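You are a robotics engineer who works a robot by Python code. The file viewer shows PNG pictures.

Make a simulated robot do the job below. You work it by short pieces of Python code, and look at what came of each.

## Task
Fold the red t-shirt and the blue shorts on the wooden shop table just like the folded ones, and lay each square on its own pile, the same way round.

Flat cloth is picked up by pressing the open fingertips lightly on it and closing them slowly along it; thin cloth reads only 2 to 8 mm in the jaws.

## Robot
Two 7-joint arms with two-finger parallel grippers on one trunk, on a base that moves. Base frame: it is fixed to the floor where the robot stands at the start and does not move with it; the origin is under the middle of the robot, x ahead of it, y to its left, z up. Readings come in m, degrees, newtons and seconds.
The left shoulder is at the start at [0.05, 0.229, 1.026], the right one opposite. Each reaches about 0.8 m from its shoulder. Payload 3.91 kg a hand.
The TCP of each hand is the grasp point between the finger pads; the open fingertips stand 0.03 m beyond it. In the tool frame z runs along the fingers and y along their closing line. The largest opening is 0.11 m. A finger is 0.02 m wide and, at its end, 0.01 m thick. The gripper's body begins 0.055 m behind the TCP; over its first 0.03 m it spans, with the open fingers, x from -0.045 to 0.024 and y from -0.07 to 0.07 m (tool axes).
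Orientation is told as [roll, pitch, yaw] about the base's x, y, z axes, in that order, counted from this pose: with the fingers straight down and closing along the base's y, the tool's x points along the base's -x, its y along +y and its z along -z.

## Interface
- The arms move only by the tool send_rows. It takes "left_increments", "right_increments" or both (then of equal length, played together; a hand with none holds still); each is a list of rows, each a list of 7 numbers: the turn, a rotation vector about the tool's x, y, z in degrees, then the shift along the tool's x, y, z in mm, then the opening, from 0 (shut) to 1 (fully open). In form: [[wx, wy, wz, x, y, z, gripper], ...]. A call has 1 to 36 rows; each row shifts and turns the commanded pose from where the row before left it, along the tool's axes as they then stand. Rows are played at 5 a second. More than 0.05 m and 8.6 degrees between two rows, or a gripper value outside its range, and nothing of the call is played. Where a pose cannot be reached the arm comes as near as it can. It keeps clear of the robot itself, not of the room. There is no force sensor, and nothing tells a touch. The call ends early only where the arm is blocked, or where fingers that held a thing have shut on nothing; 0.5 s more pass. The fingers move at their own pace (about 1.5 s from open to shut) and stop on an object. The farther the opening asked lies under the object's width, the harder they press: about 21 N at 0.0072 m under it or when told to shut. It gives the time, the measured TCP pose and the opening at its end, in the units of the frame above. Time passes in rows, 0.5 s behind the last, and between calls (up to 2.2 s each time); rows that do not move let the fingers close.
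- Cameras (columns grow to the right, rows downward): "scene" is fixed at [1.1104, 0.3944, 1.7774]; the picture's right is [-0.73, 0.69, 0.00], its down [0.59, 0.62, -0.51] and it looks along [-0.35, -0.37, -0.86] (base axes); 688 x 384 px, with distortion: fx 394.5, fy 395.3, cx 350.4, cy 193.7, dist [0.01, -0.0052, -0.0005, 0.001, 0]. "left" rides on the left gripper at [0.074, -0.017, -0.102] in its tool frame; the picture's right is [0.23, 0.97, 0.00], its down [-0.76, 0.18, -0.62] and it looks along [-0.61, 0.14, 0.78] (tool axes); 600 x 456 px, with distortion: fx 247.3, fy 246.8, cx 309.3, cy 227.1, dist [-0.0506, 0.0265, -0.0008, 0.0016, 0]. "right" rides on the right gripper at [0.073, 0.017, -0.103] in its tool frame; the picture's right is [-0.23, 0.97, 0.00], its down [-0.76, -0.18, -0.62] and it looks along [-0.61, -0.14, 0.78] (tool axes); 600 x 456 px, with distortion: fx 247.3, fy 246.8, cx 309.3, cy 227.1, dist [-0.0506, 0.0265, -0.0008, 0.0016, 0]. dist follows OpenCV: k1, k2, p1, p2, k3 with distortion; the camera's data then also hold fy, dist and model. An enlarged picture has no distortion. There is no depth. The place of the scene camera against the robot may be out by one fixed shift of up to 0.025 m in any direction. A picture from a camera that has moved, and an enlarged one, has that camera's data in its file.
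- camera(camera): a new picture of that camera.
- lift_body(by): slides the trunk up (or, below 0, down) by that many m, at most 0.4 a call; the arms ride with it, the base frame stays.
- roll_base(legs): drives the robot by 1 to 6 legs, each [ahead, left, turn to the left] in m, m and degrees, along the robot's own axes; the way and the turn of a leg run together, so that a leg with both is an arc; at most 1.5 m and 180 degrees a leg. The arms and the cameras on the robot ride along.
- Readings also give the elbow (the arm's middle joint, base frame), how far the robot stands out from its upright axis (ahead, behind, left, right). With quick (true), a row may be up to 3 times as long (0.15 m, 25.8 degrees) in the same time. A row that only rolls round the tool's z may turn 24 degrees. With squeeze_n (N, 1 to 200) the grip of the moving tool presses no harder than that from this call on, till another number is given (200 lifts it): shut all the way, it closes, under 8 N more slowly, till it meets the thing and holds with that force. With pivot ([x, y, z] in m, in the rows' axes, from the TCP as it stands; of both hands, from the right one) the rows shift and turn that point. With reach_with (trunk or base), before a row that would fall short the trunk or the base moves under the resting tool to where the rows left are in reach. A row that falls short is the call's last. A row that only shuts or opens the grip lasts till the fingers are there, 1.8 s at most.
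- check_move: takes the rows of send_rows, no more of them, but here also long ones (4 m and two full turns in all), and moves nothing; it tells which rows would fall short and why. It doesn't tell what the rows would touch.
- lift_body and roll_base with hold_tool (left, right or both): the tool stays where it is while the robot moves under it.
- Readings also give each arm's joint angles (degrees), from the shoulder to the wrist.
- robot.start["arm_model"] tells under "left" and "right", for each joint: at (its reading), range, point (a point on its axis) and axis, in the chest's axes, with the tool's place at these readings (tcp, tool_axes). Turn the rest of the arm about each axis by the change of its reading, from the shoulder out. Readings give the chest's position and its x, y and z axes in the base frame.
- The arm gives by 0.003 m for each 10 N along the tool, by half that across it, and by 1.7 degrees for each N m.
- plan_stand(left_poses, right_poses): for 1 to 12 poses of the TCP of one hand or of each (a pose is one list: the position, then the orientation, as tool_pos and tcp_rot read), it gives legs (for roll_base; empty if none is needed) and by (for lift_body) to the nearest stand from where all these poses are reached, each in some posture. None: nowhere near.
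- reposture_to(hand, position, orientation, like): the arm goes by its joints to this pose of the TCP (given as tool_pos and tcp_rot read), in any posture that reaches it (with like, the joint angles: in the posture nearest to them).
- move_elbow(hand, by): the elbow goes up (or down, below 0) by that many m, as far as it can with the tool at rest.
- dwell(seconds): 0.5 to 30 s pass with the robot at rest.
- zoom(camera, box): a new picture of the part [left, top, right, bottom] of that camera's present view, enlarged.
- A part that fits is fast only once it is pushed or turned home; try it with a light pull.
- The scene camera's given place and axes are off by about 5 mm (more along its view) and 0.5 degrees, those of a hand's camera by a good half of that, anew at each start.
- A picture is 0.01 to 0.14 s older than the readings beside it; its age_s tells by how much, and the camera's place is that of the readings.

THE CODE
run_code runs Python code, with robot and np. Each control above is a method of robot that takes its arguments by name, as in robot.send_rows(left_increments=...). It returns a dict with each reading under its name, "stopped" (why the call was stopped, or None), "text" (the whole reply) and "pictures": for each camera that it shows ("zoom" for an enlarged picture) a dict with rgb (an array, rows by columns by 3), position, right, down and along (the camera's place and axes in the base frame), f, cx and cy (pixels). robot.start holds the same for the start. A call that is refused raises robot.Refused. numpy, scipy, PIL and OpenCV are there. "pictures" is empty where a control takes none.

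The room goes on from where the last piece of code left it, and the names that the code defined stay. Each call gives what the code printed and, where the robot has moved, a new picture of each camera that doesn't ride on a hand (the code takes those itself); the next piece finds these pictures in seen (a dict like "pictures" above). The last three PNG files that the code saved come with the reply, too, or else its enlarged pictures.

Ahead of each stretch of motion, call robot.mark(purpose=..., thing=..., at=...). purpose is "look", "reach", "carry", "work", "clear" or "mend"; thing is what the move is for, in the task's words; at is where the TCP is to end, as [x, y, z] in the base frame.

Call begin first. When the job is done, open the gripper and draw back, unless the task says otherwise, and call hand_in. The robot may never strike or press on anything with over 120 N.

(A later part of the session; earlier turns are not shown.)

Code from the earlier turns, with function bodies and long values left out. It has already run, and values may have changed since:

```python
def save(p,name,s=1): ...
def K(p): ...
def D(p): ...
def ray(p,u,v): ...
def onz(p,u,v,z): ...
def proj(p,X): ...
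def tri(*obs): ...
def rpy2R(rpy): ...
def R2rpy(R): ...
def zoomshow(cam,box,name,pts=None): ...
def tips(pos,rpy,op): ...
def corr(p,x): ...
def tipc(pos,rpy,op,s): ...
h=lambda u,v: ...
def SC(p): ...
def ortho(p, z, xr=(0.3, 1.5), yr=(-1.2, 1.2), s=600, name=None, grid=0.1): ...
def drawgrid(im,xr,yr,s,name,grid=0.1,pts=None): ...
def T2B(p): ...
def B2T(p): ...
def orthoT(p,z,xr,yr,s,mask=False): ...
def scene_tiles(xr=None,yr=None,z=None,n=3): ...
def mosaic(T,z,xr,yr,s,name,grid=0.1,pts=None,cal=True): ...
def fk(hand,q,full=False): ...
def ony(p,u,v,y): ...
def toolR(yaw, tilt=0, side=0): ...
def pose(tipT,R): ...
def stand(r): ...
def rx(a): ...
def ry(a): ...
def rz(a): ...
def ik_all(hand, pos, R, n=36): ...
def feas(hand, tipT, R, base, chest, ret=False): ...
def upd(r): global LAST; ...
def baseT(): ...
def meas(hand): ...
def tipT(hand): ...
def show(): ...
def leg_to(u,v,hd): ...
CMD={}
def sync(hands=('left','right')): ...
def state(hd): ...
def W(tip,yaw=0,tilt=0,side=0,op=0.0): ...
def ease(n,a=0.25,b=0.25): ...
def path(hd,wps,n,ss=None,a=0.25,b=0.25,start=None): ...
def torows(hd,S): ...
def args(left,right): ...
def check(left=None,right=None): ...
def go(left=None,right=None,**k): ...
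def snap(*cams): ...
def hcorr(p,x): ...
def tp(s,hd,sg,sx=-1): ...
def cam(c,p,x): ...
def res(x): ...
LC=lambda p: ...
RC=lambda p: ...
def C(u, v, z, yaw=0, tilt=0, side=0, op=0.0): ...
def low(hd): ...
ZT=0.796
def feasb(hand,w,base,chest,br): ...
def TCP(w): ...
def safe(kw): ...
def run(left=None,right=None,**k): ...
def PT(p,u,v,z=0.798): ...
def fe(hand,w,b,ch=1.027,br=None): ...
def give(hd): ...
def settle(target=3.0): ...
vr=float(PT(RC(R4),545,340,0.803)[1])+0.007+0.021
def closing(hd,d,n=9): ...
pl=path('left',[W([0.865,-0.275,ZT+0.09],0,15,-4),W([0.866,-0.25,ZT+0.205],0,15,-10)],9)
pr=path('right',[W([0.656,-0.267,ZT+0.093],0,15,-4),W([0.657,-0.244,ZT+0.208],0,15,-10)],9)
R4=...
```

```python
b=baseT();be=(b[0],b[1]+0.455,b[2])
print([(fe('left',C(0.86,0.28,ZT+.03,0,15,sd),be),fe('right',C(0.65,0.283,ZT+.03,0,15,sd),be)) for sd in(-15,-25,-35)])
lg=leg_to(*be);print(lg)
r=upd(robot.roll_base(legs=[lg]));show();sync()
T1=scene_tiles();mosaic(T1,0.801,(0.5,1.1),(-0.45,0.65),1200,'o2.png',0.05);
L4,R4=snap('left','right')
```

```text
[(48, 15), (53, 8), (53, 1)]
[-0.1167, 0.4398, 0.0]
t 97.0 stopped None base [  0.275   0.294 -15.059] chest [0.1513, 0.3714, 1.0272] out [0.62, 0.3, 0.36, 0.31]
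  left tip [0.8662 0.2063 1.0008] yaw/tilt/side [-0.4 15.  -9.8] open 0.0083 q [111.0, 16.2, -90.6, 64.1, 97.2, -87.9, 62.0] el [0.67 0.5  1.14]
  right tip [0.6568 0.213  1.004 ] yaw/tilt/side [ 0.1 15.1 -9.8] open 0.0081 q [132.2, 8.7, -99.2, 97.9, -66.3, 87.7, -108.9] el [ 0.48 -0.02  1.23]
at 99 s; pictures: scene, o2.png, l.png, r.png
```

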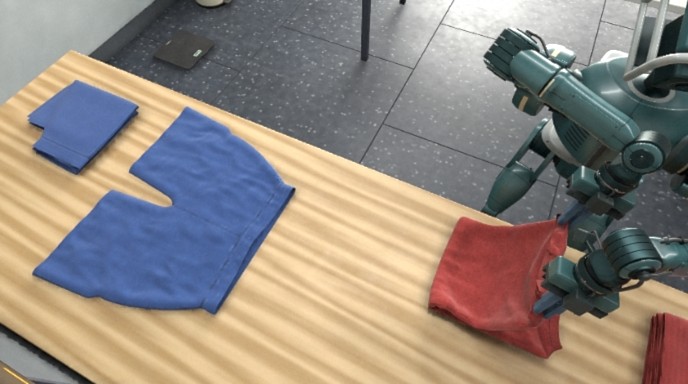

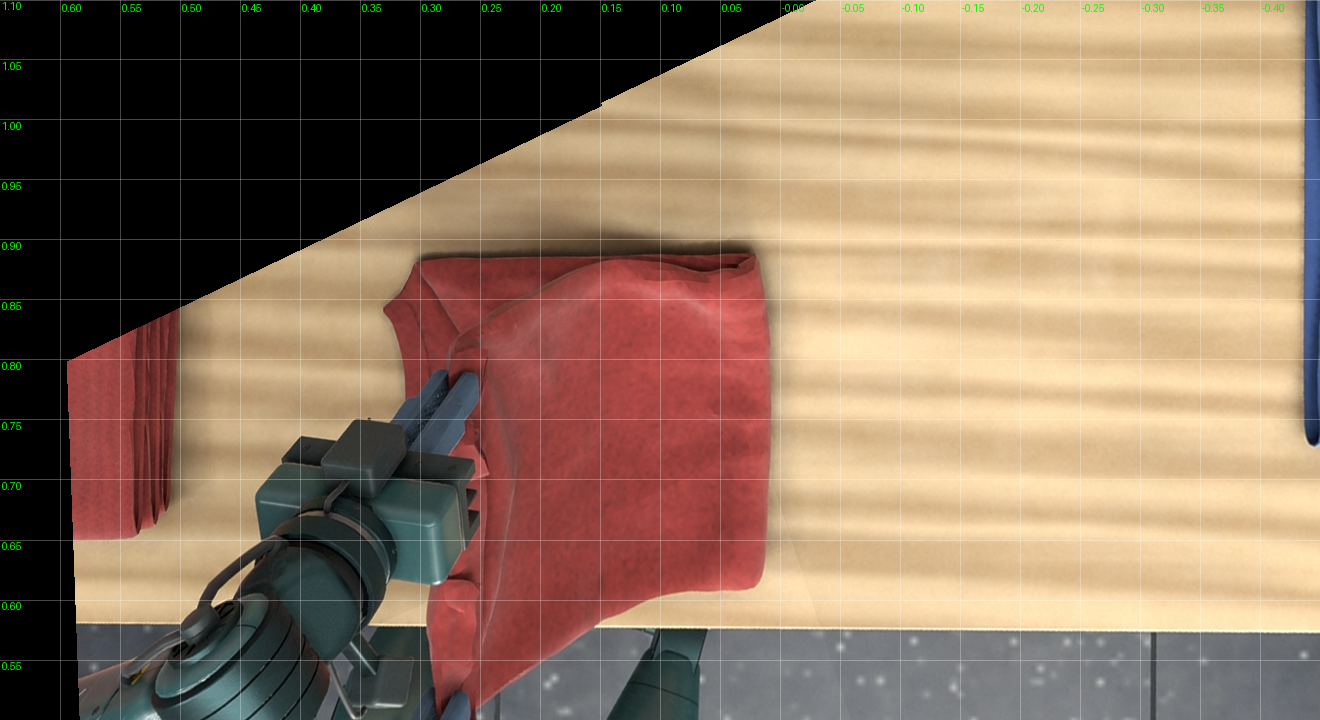

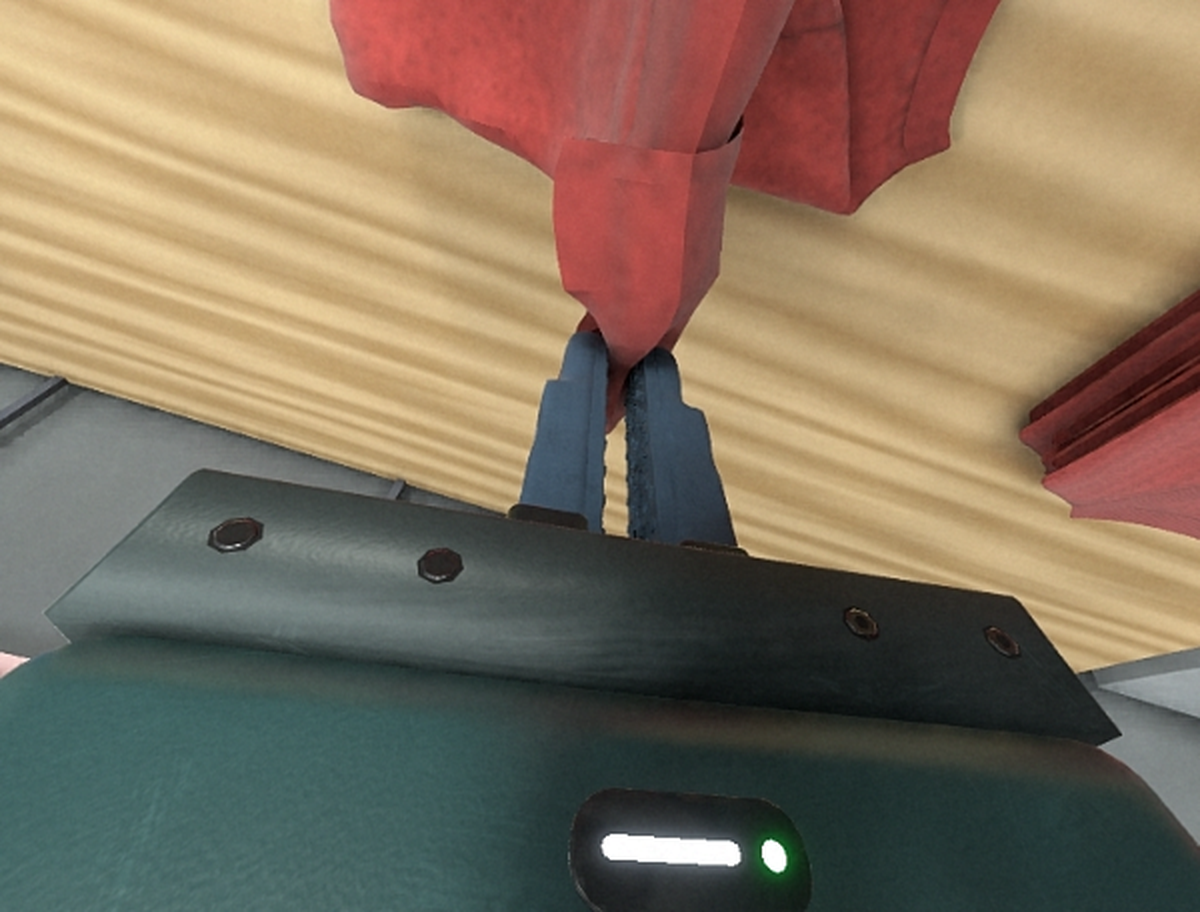

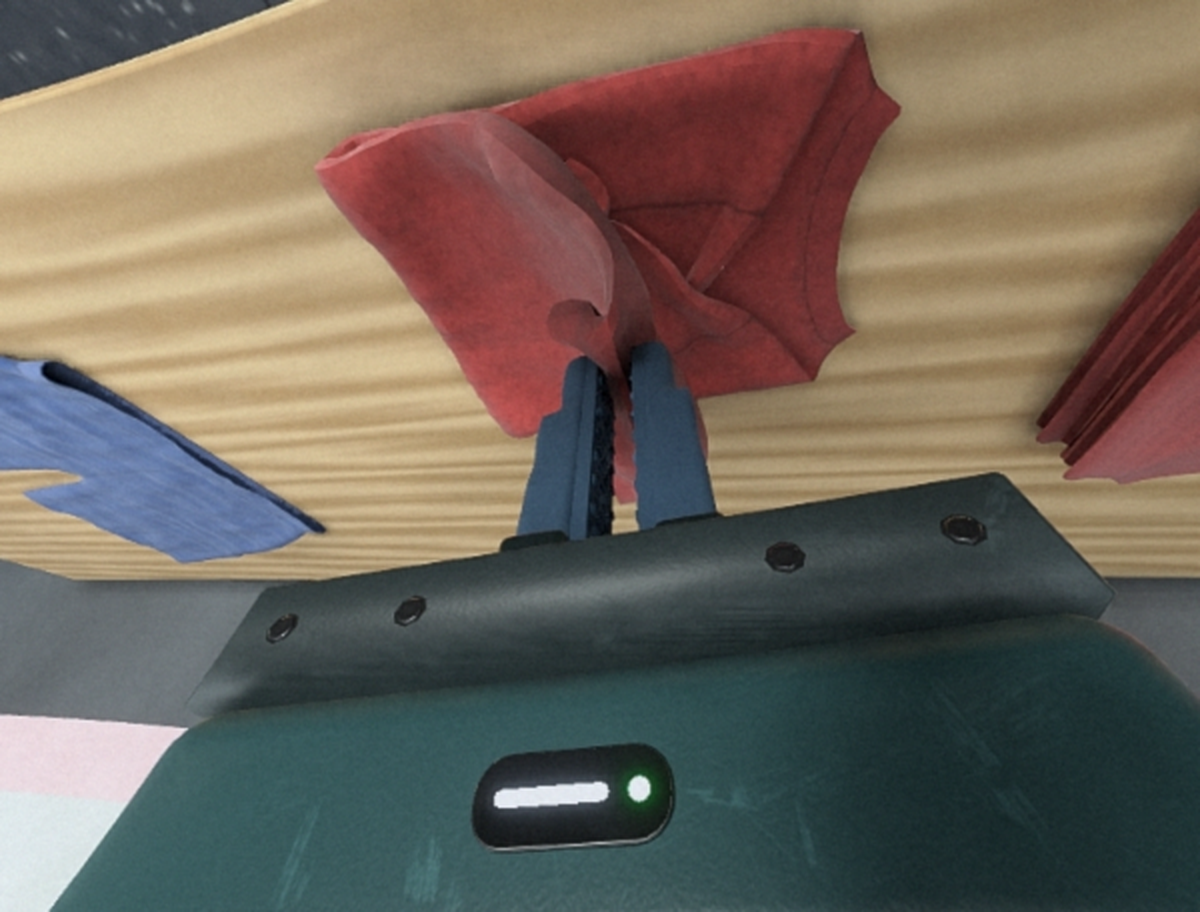

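```python
robot.mark(purpose='mend',thing='red t-shirt',at=TCP(W([0.866,0.07,ZT+0.21],0,15,-28)))
pts=[(0.125,0.24,-22),(0.04,0.277,-33),(0.022,0.255,-34),(0.055,0.205,-30)]
pl=path('left',[W([0.866,v-0.003,ZT+hh],0,15,sd) for v,hh,sd in pts],16,ss=[0.3,0.62,0.78,1])
pr=path('right',[W([0.657,v+0.003,ZT+hh+0.003],0,15,sd) for v,hh,sd in pts],16,ss=[0.3,0.62,0.78,1])
if run(pl,pr):
    T1=scene_tiles();mosaic(T1,0.801,(0.5,1.1),(-0.25,0.65),1200,'o2.png',0.05);
    L4,R4=snap('left','right')
```

```text
left_increments 16 max deg 3.2 mm 24.1
right_increments 16 max deg 3.2 mm 24.1
every row is in reach
t 102.6 stopped None base [  0.275   0.294 -15.059] chest [0.1515, 0.3706, 1.0273] out [0.65, 0.3, 0.3, 0.38]
  left tip [0.8655 0.0513 1.0007] yaw/tilt/side [ -0.1  15.1 -30.1] open 0.0078 q [104.6, -0.3, -83.9, 44.9, 98.8, -71.2, 57.3] el [0.66 0.41 1.11]
  right tip [0.6572 0.0574 1.0042] yaw/tilt/side [  0.   15.  -30.3] open 0.0078 q [138.4, 19.0, -113.5, 106.4, -74.2, 95.5, -116.7] el [ 0.44 -0.07  1.25]
   left meas-cmd mm [-0.5 -0.7 -0.3]
   right meas-cmd mm [ 0.2 -0.4  0.1]
at 103 s; pictures: scene, o2.png, l.png, r.png
```

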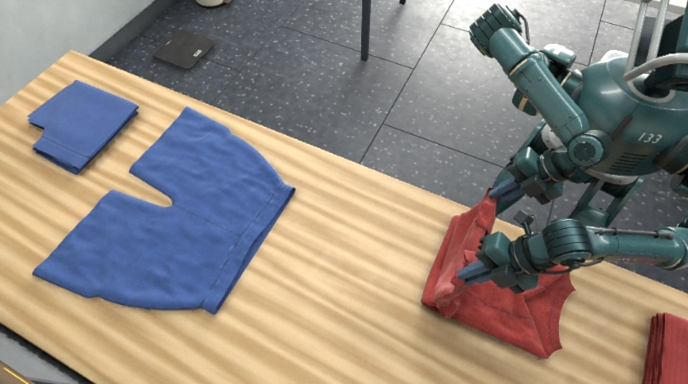

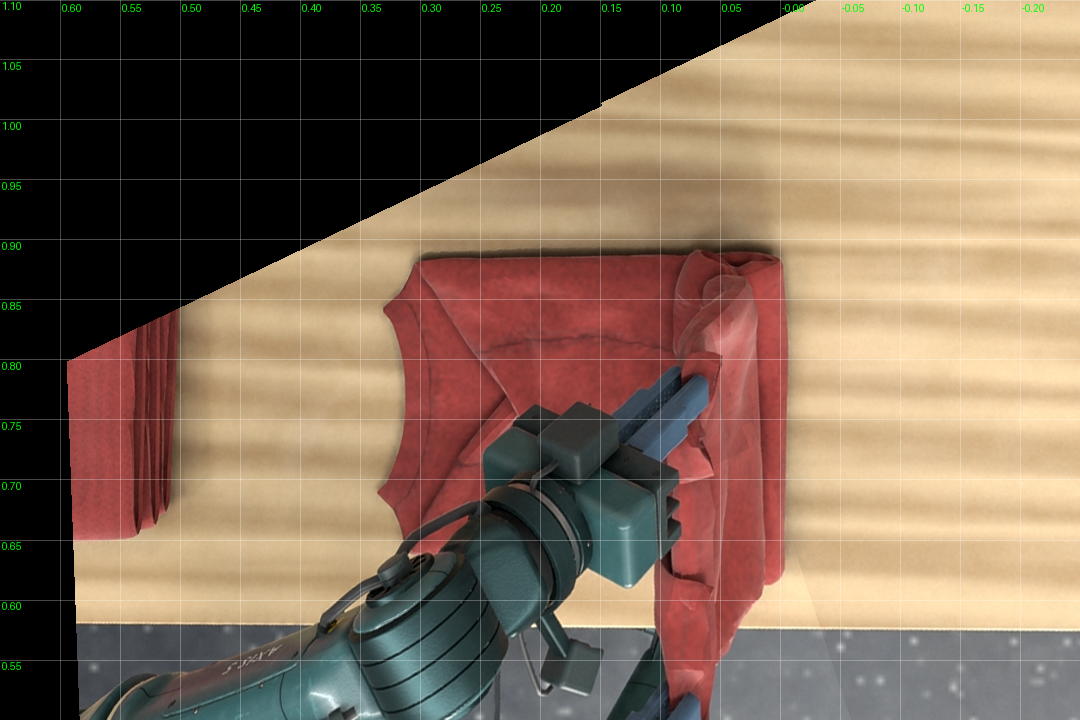

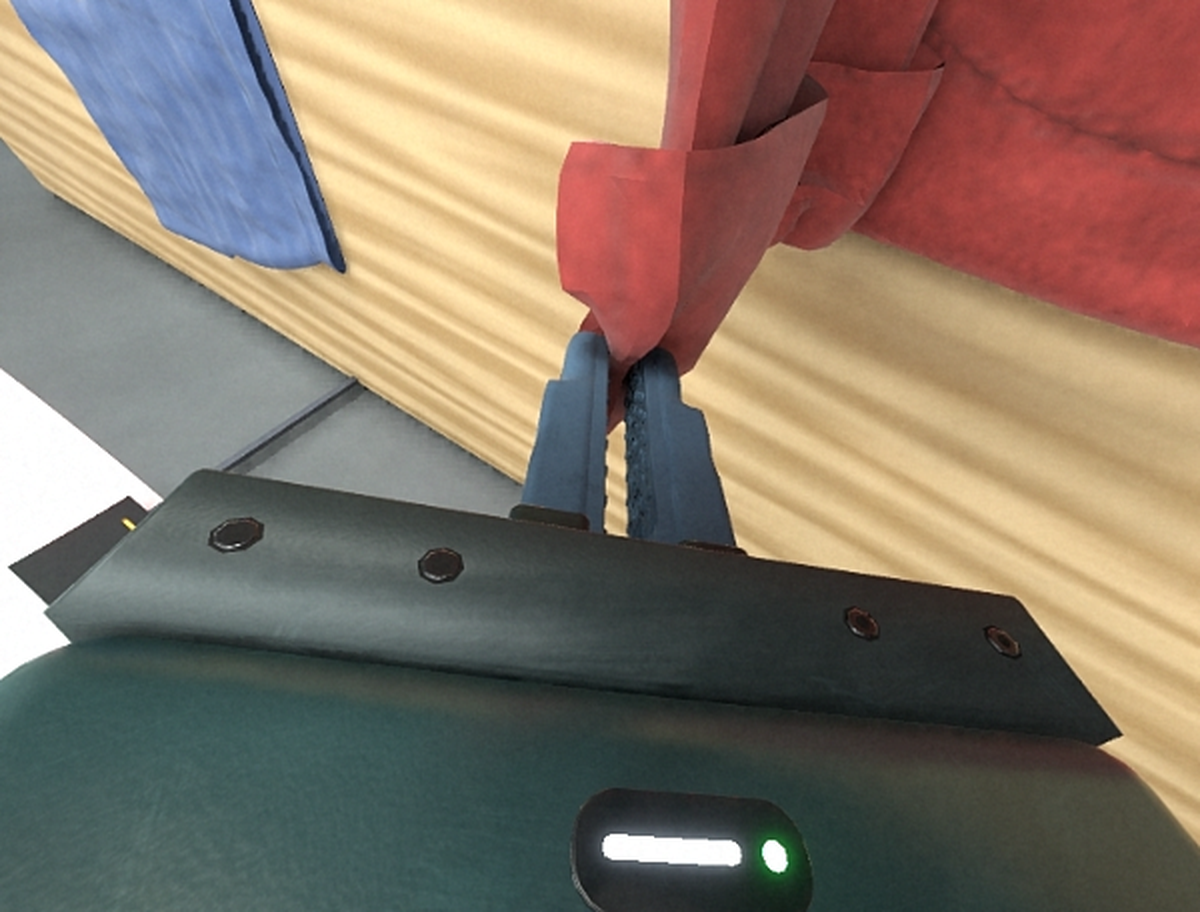

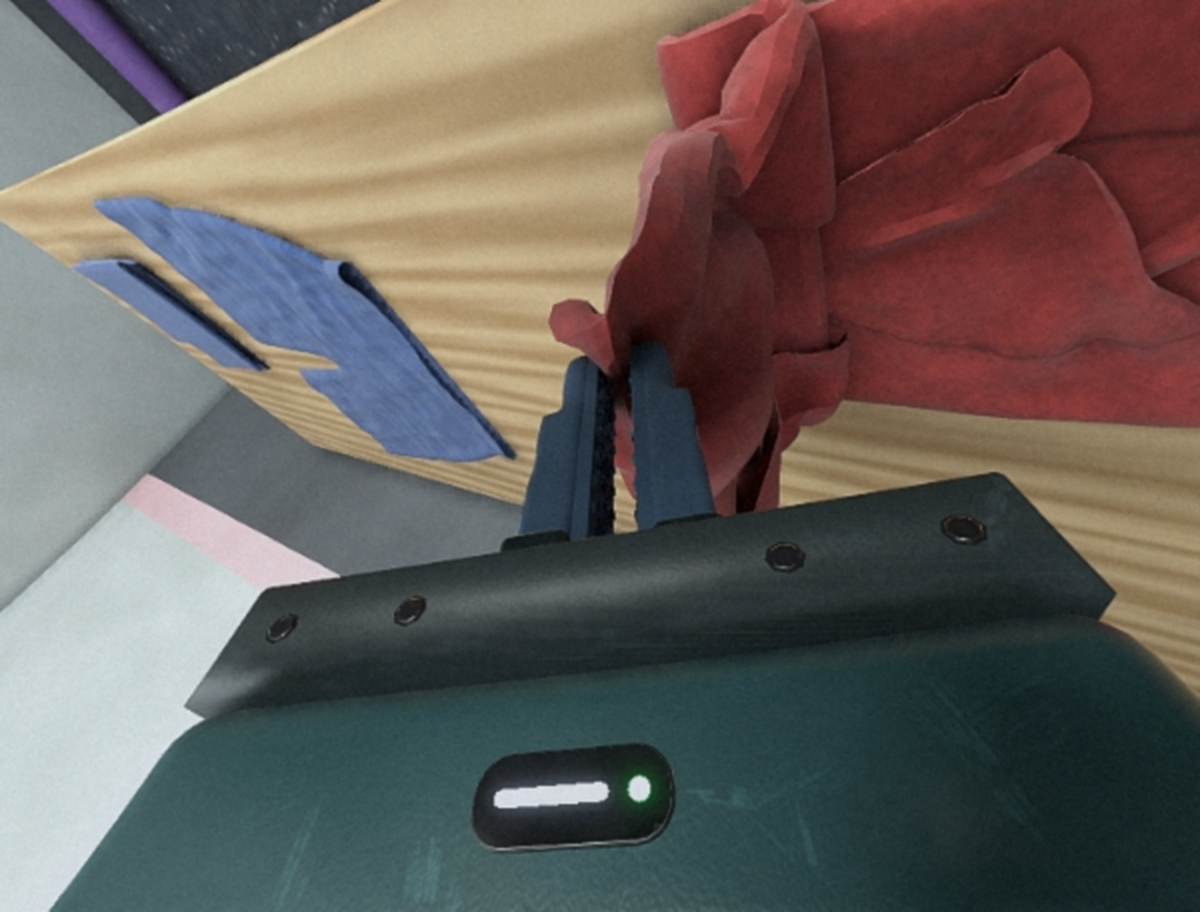

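```python
robot.mark(purpose='work',thing='red t-shirt',at=TCP(W([0.866,0.28,ZT+0.035],0,15,-28)))
pts=[(0.135,0.198,-28),(0.195,0.14,-26),(0.245,0.082,-26),(0.278,0.04,-26)]
pl=path('left',[W([0.868,v-0.003,ZT+hh],0,15,sd*1.3) for v,hh,sd in pts],16,ss=[0.27,0.53,0.79,1])
pr=path('right',[W([0.659,v+0.003,ZT+hh+0.003],0,15,sd) for v,hh,sd in pts],16,ss=[0.27,0.53,0.79,1])
if run(pl,pr):
    T1=scene_tiles();mosaic(T1,0.806,(0.5,1.1),(-0.25,0.65),1200,'o2.png',0.05);
    L4,R4=snap('left','right')
```

```text
left_increments 16 max deg 2.0 mm 26.4
right_increments 16 max deg 0.8 mm 26.6
every row is in reach
t 106.8 stopped None base [  0.275   0.294 -15.059] chest [0.1515, 0.3707, 1.0269] out [0.6, 0.3, 0.5, 0.3]
  left tip [0.8681 0.2741 0.8357] yaw/tilt/side [ -0.2  14.9 -33.7] open 0.0078 q [85.8, 45.4, -86.6, 90.5, 93.9, -54.5, 52.9] el [0.65 0.65 1.01]
  right tip [0.6591 0.2809 0.8389] yaw/tilt/side [ -0.1  15.1 -25.9] open 0.0075 q [118.6, -19.6, -112.1, 87.1, -76.2, 86.8, -93.0] el [0.54 0.11 1.16]
   left meas-cmd mm [ 0.1 -0.9 -0.3]
   right meas-cmd mm [ 0.  -0.2 -0. ]
at 108 s; pictures: scene, o2.png, l.png, r.png
```

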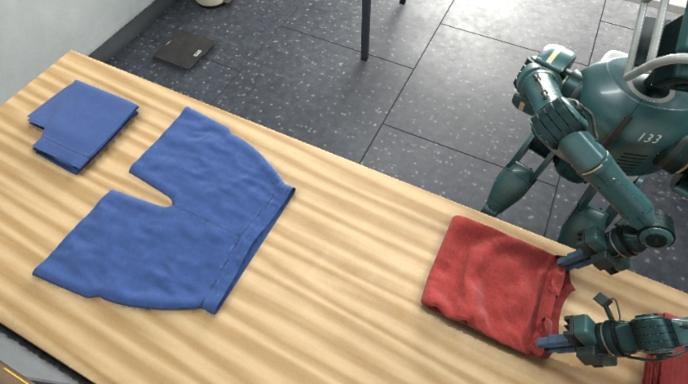

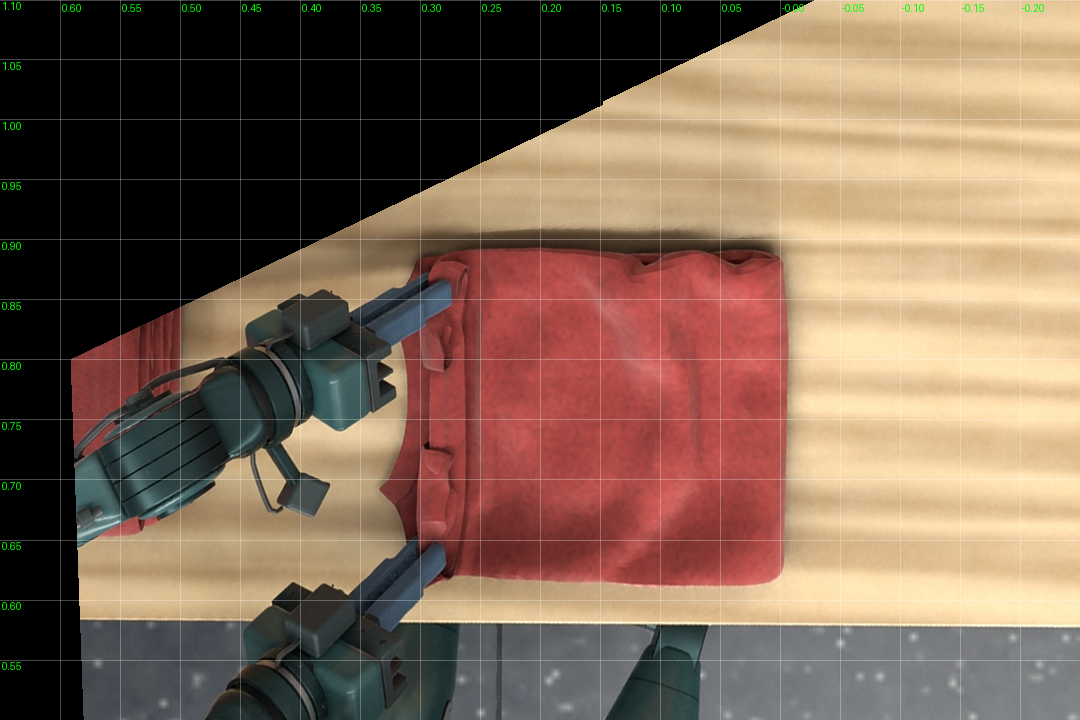

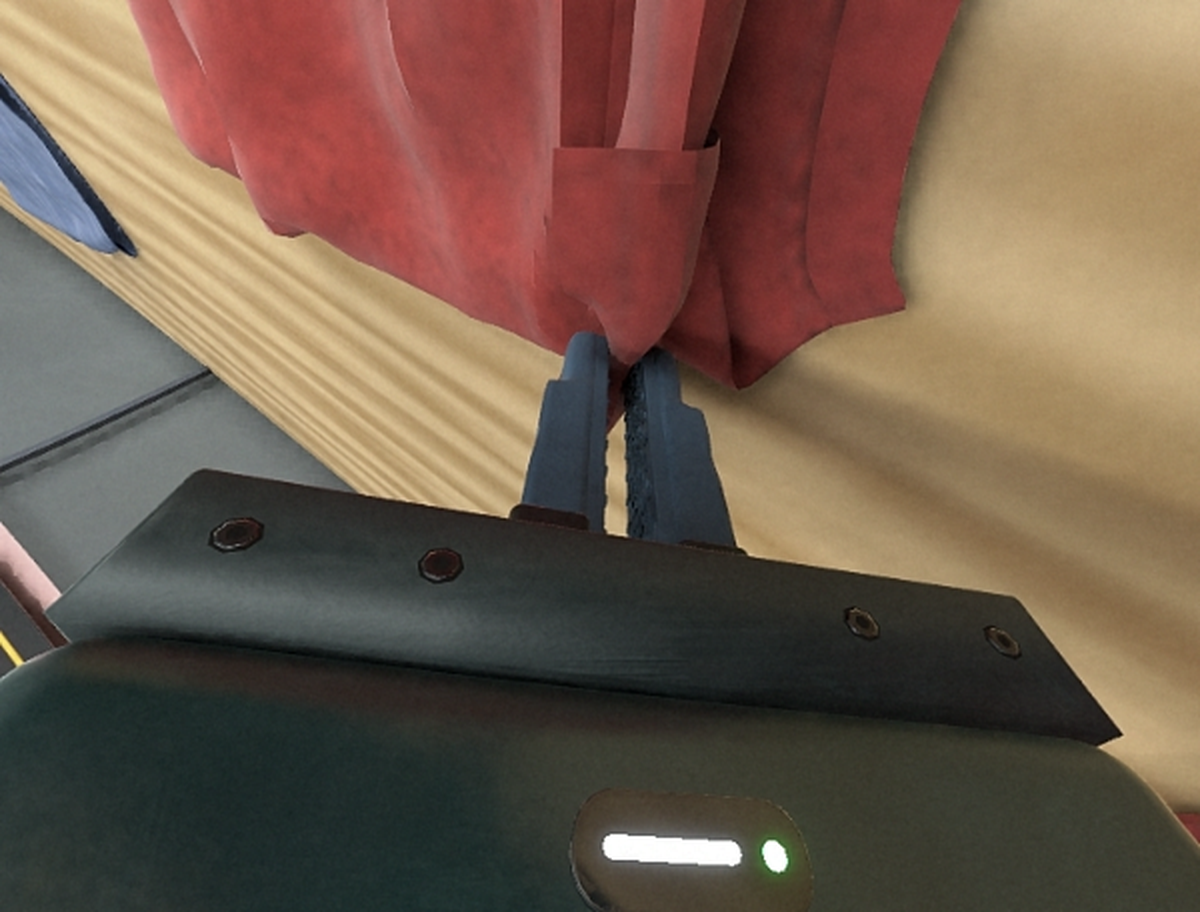

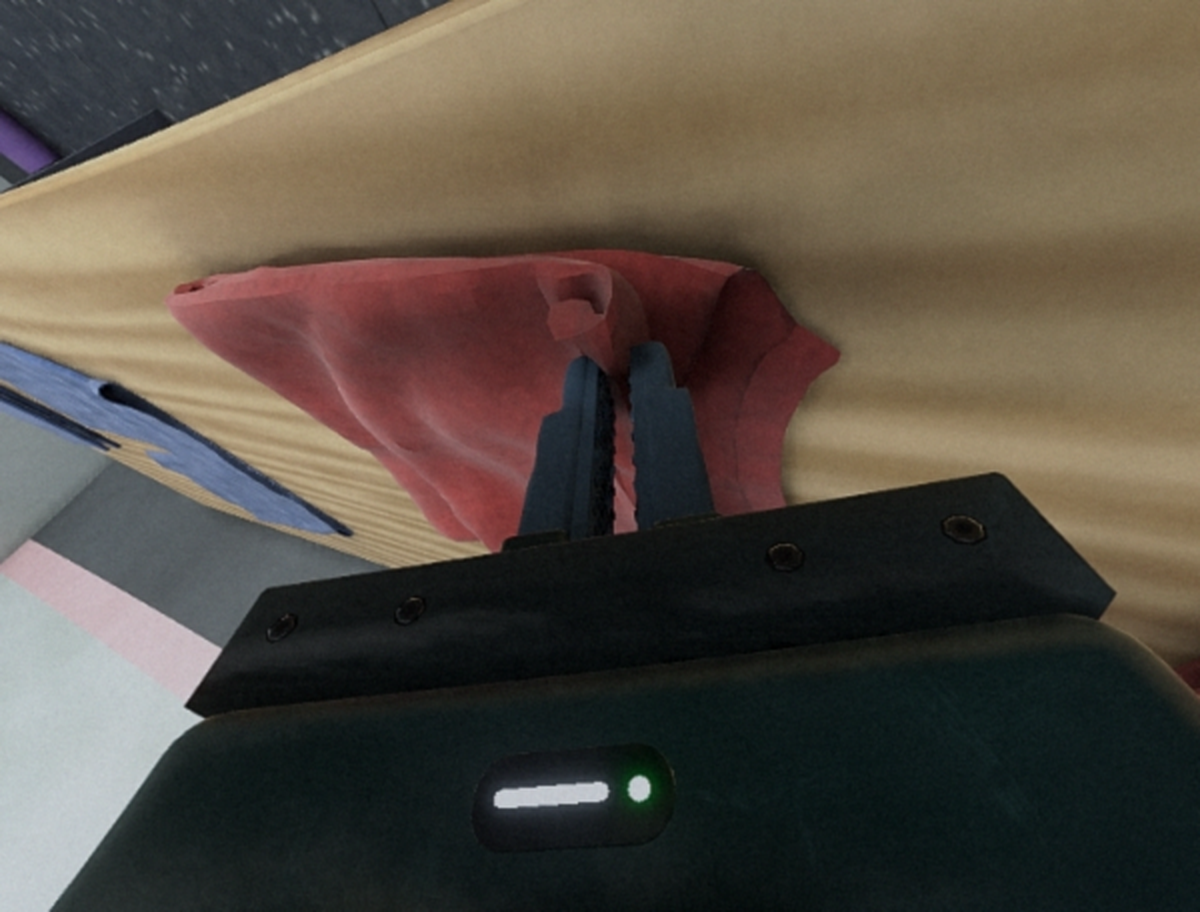

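```python
pl=path('left',[W([0.868,0.287,ZT+0.033],0,15,-38)],3);pr=path('right',[W([0.659,0.290,ZT+0.036],0,15,-25)],3)
pl=np.r_[pl,path('left',[W([0.868,0.291,ZT+0.039],0,15,-36,0.026)],4,a=0,b=0,start=pl[-1])]
pr=np.r_[pr,path('right',[W([0.659,0.293,ZT+0.04],0,15,-22,0.026)],4,a=0,b=0,start=pr[-1])]
pl=np.r_[pl,path('left',[W([0.862,0.30,ZT+0.08],0,15,-28,0.026)],4,start=pl[-1])]
pr=np.r_[pr,path('right',[W([0.66,0.298,ZT+0.082],0,15,-16,0.026)],4,start=pr[-1])]
if run(pl,pr):
    T1=scene_tiles();mosaic(T1,0.812,(0.5,1.1),(-0.25,0.65),1200,'o2.png',0.05);
    L4,R4=snap('left','right')
```

```text
left_increments 11 max deg 2.4 mm 13.5
right_increments 11 max deg 1.8 mm 13.2
every row is in reach
t 110.3 stopped None base [  0.275   0.294 -15.059] chest [0.1515, 0.3711, 1.026] out [0.59, 0.3, 0.51, 0.3]
  left tip [0.8622 0.3001 0.8768] yaw/tilt/side [ -0.1  15.  -28. ] open 0.0255 q [93.2, 47.2, -87.6, 93.0, 94.5, -63.2, 56.5] el [0.65 0.65 1.04]
  right tip [0.6603 0.2976 0.8786] yaw/tilt/side [  0.   15.  -16.3] open 0.0255 q [118.0, -12.4, -102.9, 90.0, -78.4, 87.0, -94.7] el [0.54 0.08 1.16]
   left meas-cmd mm [0.2 0.1 0.8]
   right meas-cmd mm [ 0.3 -0.2  0.5]
at 111 s; pictures: scene, o2.png, l.png, r.png
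```

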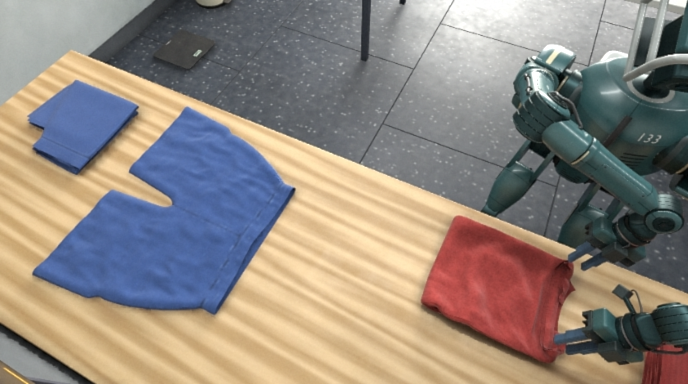

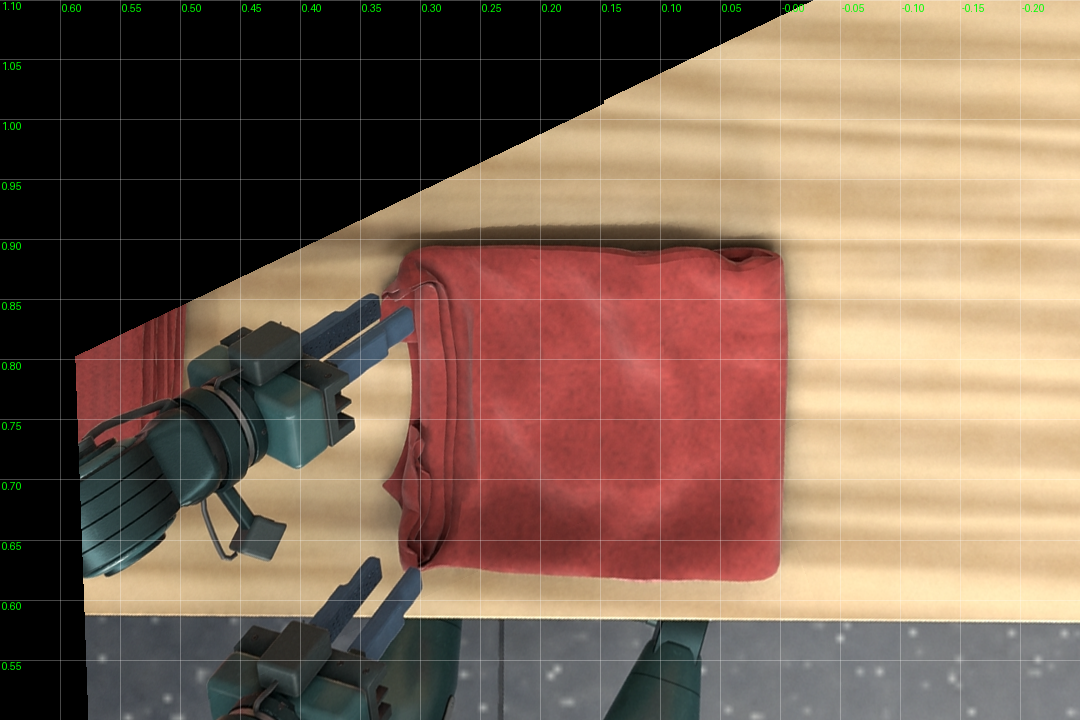

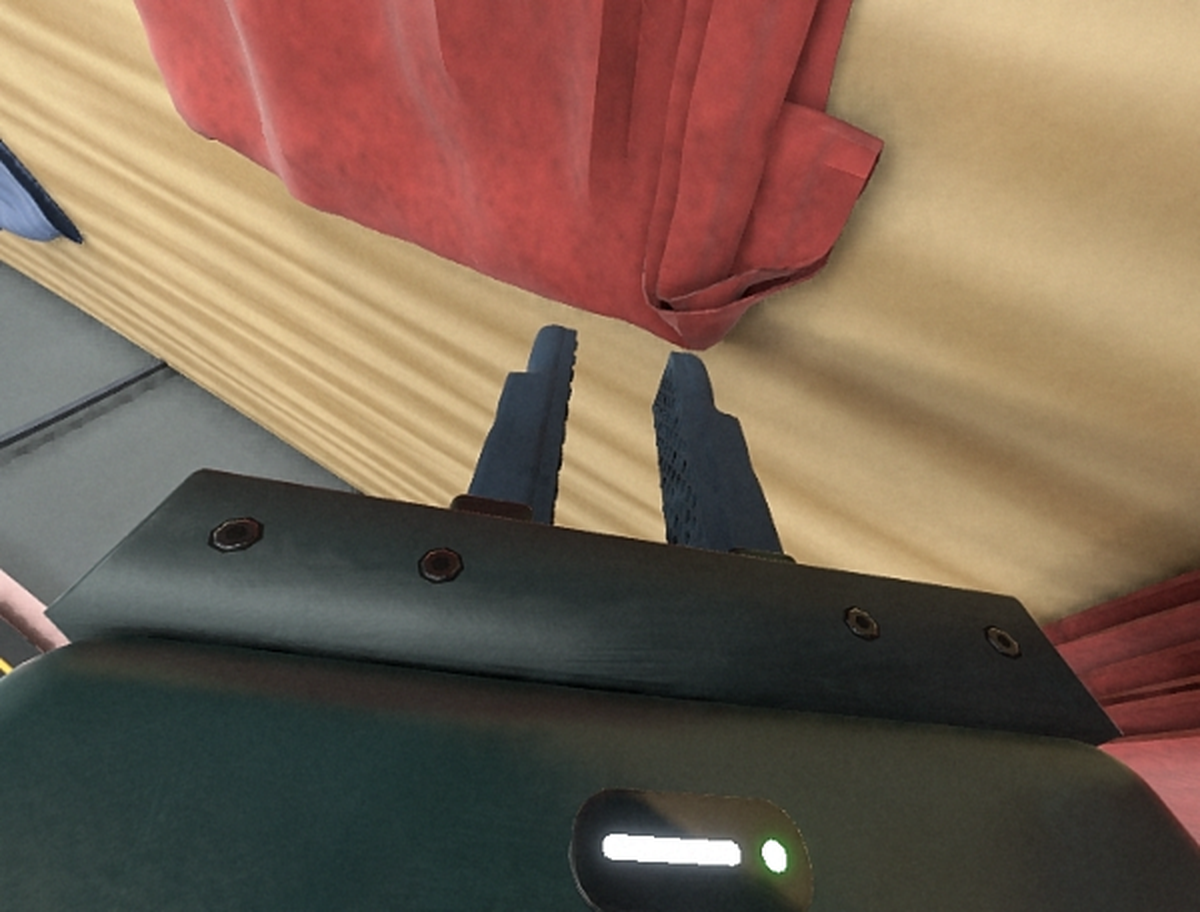

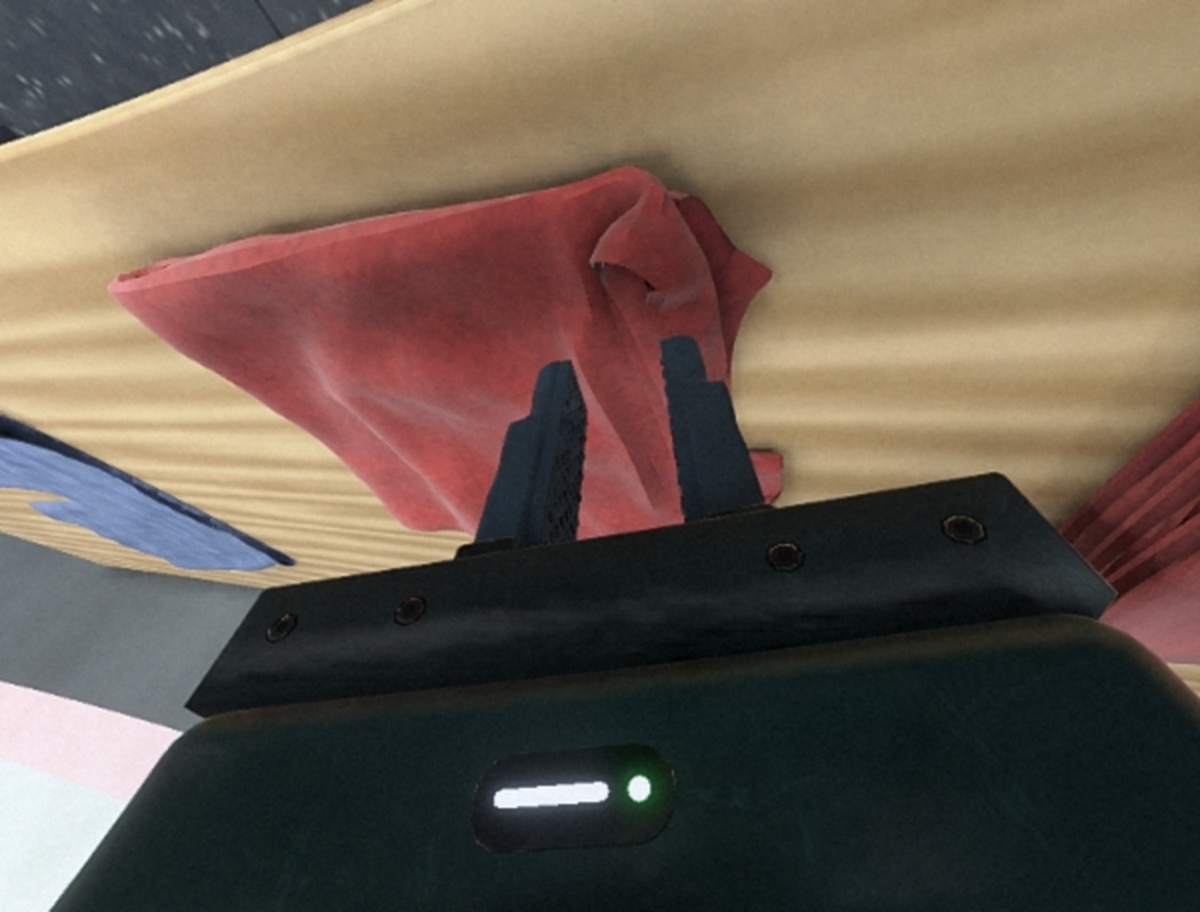

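```python
pts=[(0.255,0.078,-22,0.008),(0.215,0.052,-24,0.0),(0.232,0.033,-24,0.0),(0.285,0.029,-18,0.0),(0.335,0.027,-6,0.0),(0.352,0.04,-2,0.0),(0.345,0.075,0,0.01)]
ss=[0.14,0.28,0.39,0.58,0.78,0.88,1]
pl=path('left',[W([0.863,v,ZT+hh-0.003],0,15,sd*1.3,op) for v,hh,sd,op in pts],20,ss=ss,a=0.1,b=0.1)
pr=path('right',[W([0.664,v,ZT+hh],0,15,sd,op) for v,hh,sd,op in pts],20,ss=ss,a=0.1,b=0.1)
if run(pl,pr):
    T1=scene_tiles();mosaic(T1,0.812,(0.5,1.1),(-0.25,0.65),1200,'o2.png',0.05);
    L4,R4=snap('left','right')
```

```text
left_increments 20 max deg 4.7 mm 21.8
right_increments 20 max deg 3.6 mm 22.0
every row is in reach
t 115.7 stopped None base [  0.275   0.294 -15.059] chest [0.1512, 0.3708, 1.024] out [0.58, 0.3, 0.47, 0.3]
  left tip [0.8629 0.3443 0.8681] yaw/tilt/side [-0.1 15.   0.2] open 0.0104 q [101.7, 37.9, -96.6, 89.4, 85.4, -84.7, 66.3] el [0.66 0.61 1.07]
  right tip [0.6642 0.3449 0.8706] yaw/tilt/side [ 0.  15.   0.1] open 0.0101 q [112.8, -8.8, -98.5, 92.2, -82.7, 76.1, -94.5] el [0.55 0.06 1.14]
   left meas-cmd mm [-0.1 -0.8  0.1]
   right meas-cmd mm [ 0.2 -0.1 -0.4]
at 116 s; pictures: scene, o2.png, l.png, r.png
```

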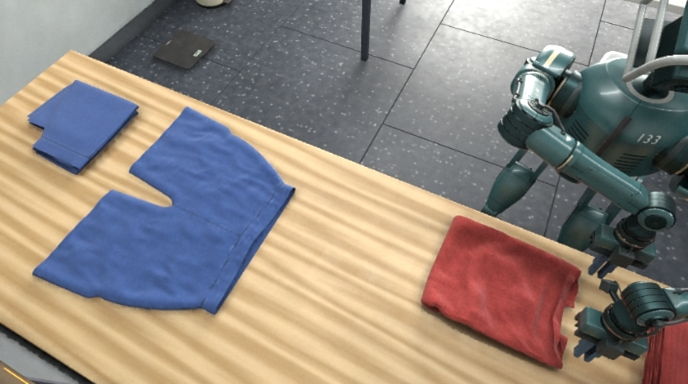

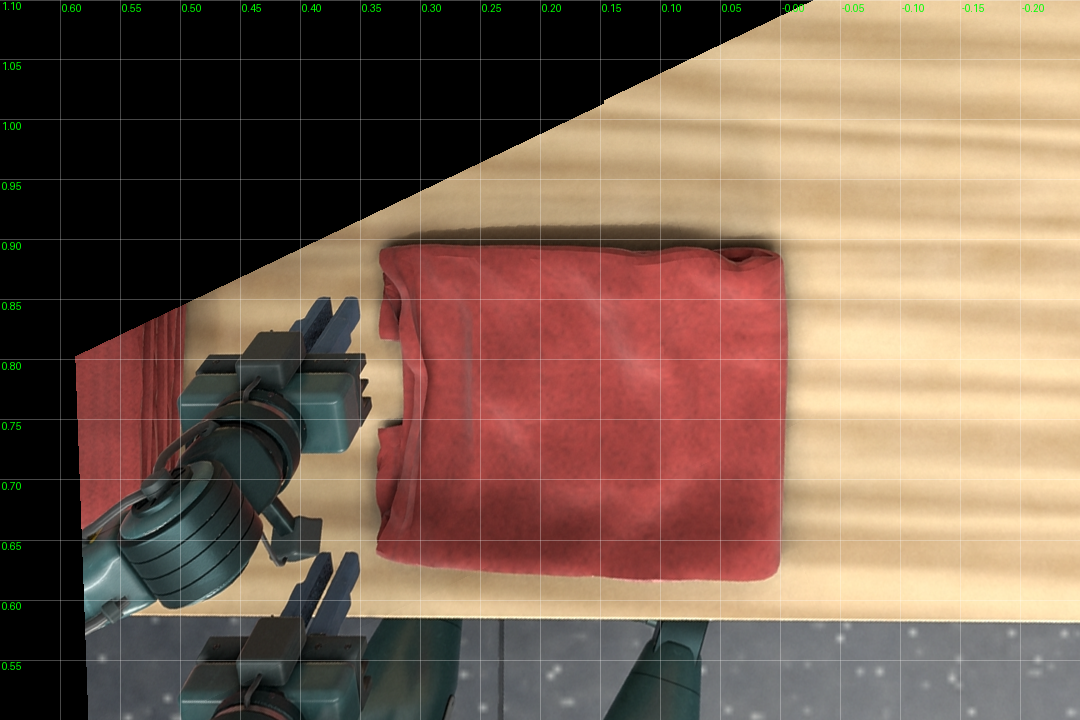

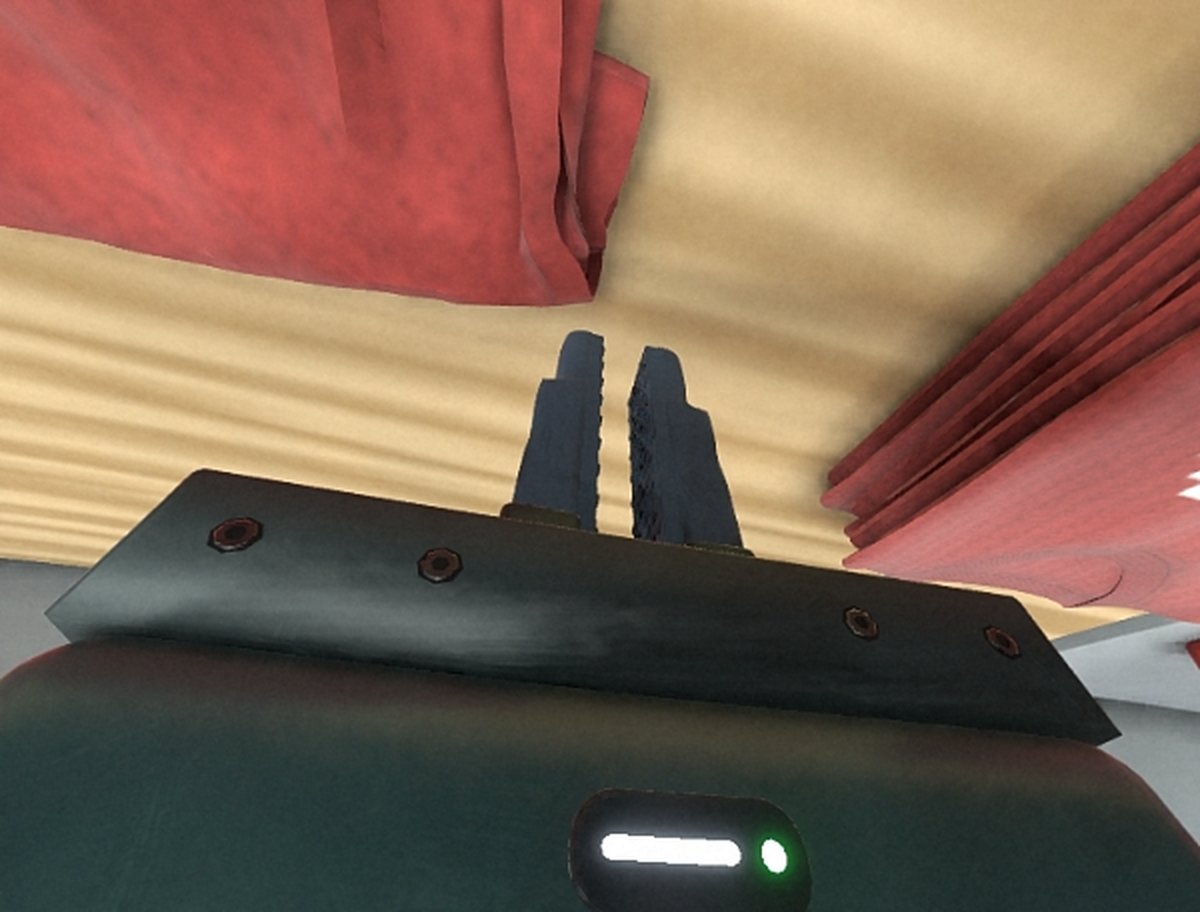

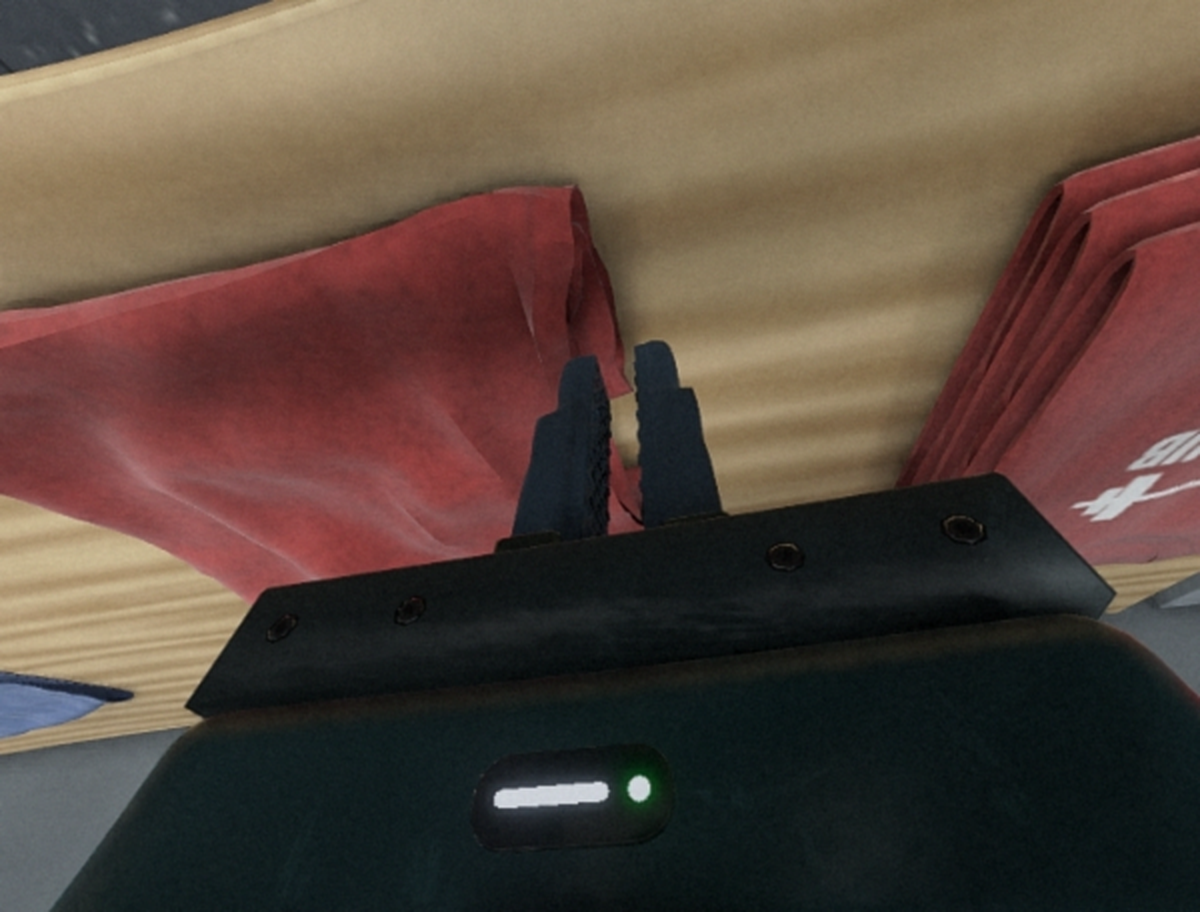

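```python
zoomshow('scene',[500,260,620,375],'z1.png')
mosaic([LC(L4)],0.85,(0.6,1.1),(0.42,0.9),1800,'o1.png',0.02,cal=False)
mosaic([RC(R4)],0.85,(0.6,1.1),(0.42,0.9),1800,'o3.png',0.02,cal=False);
LP=L4;RP=R4
```

```text
at 116 s; pictures: z1.png, o1.png, o3.png
```

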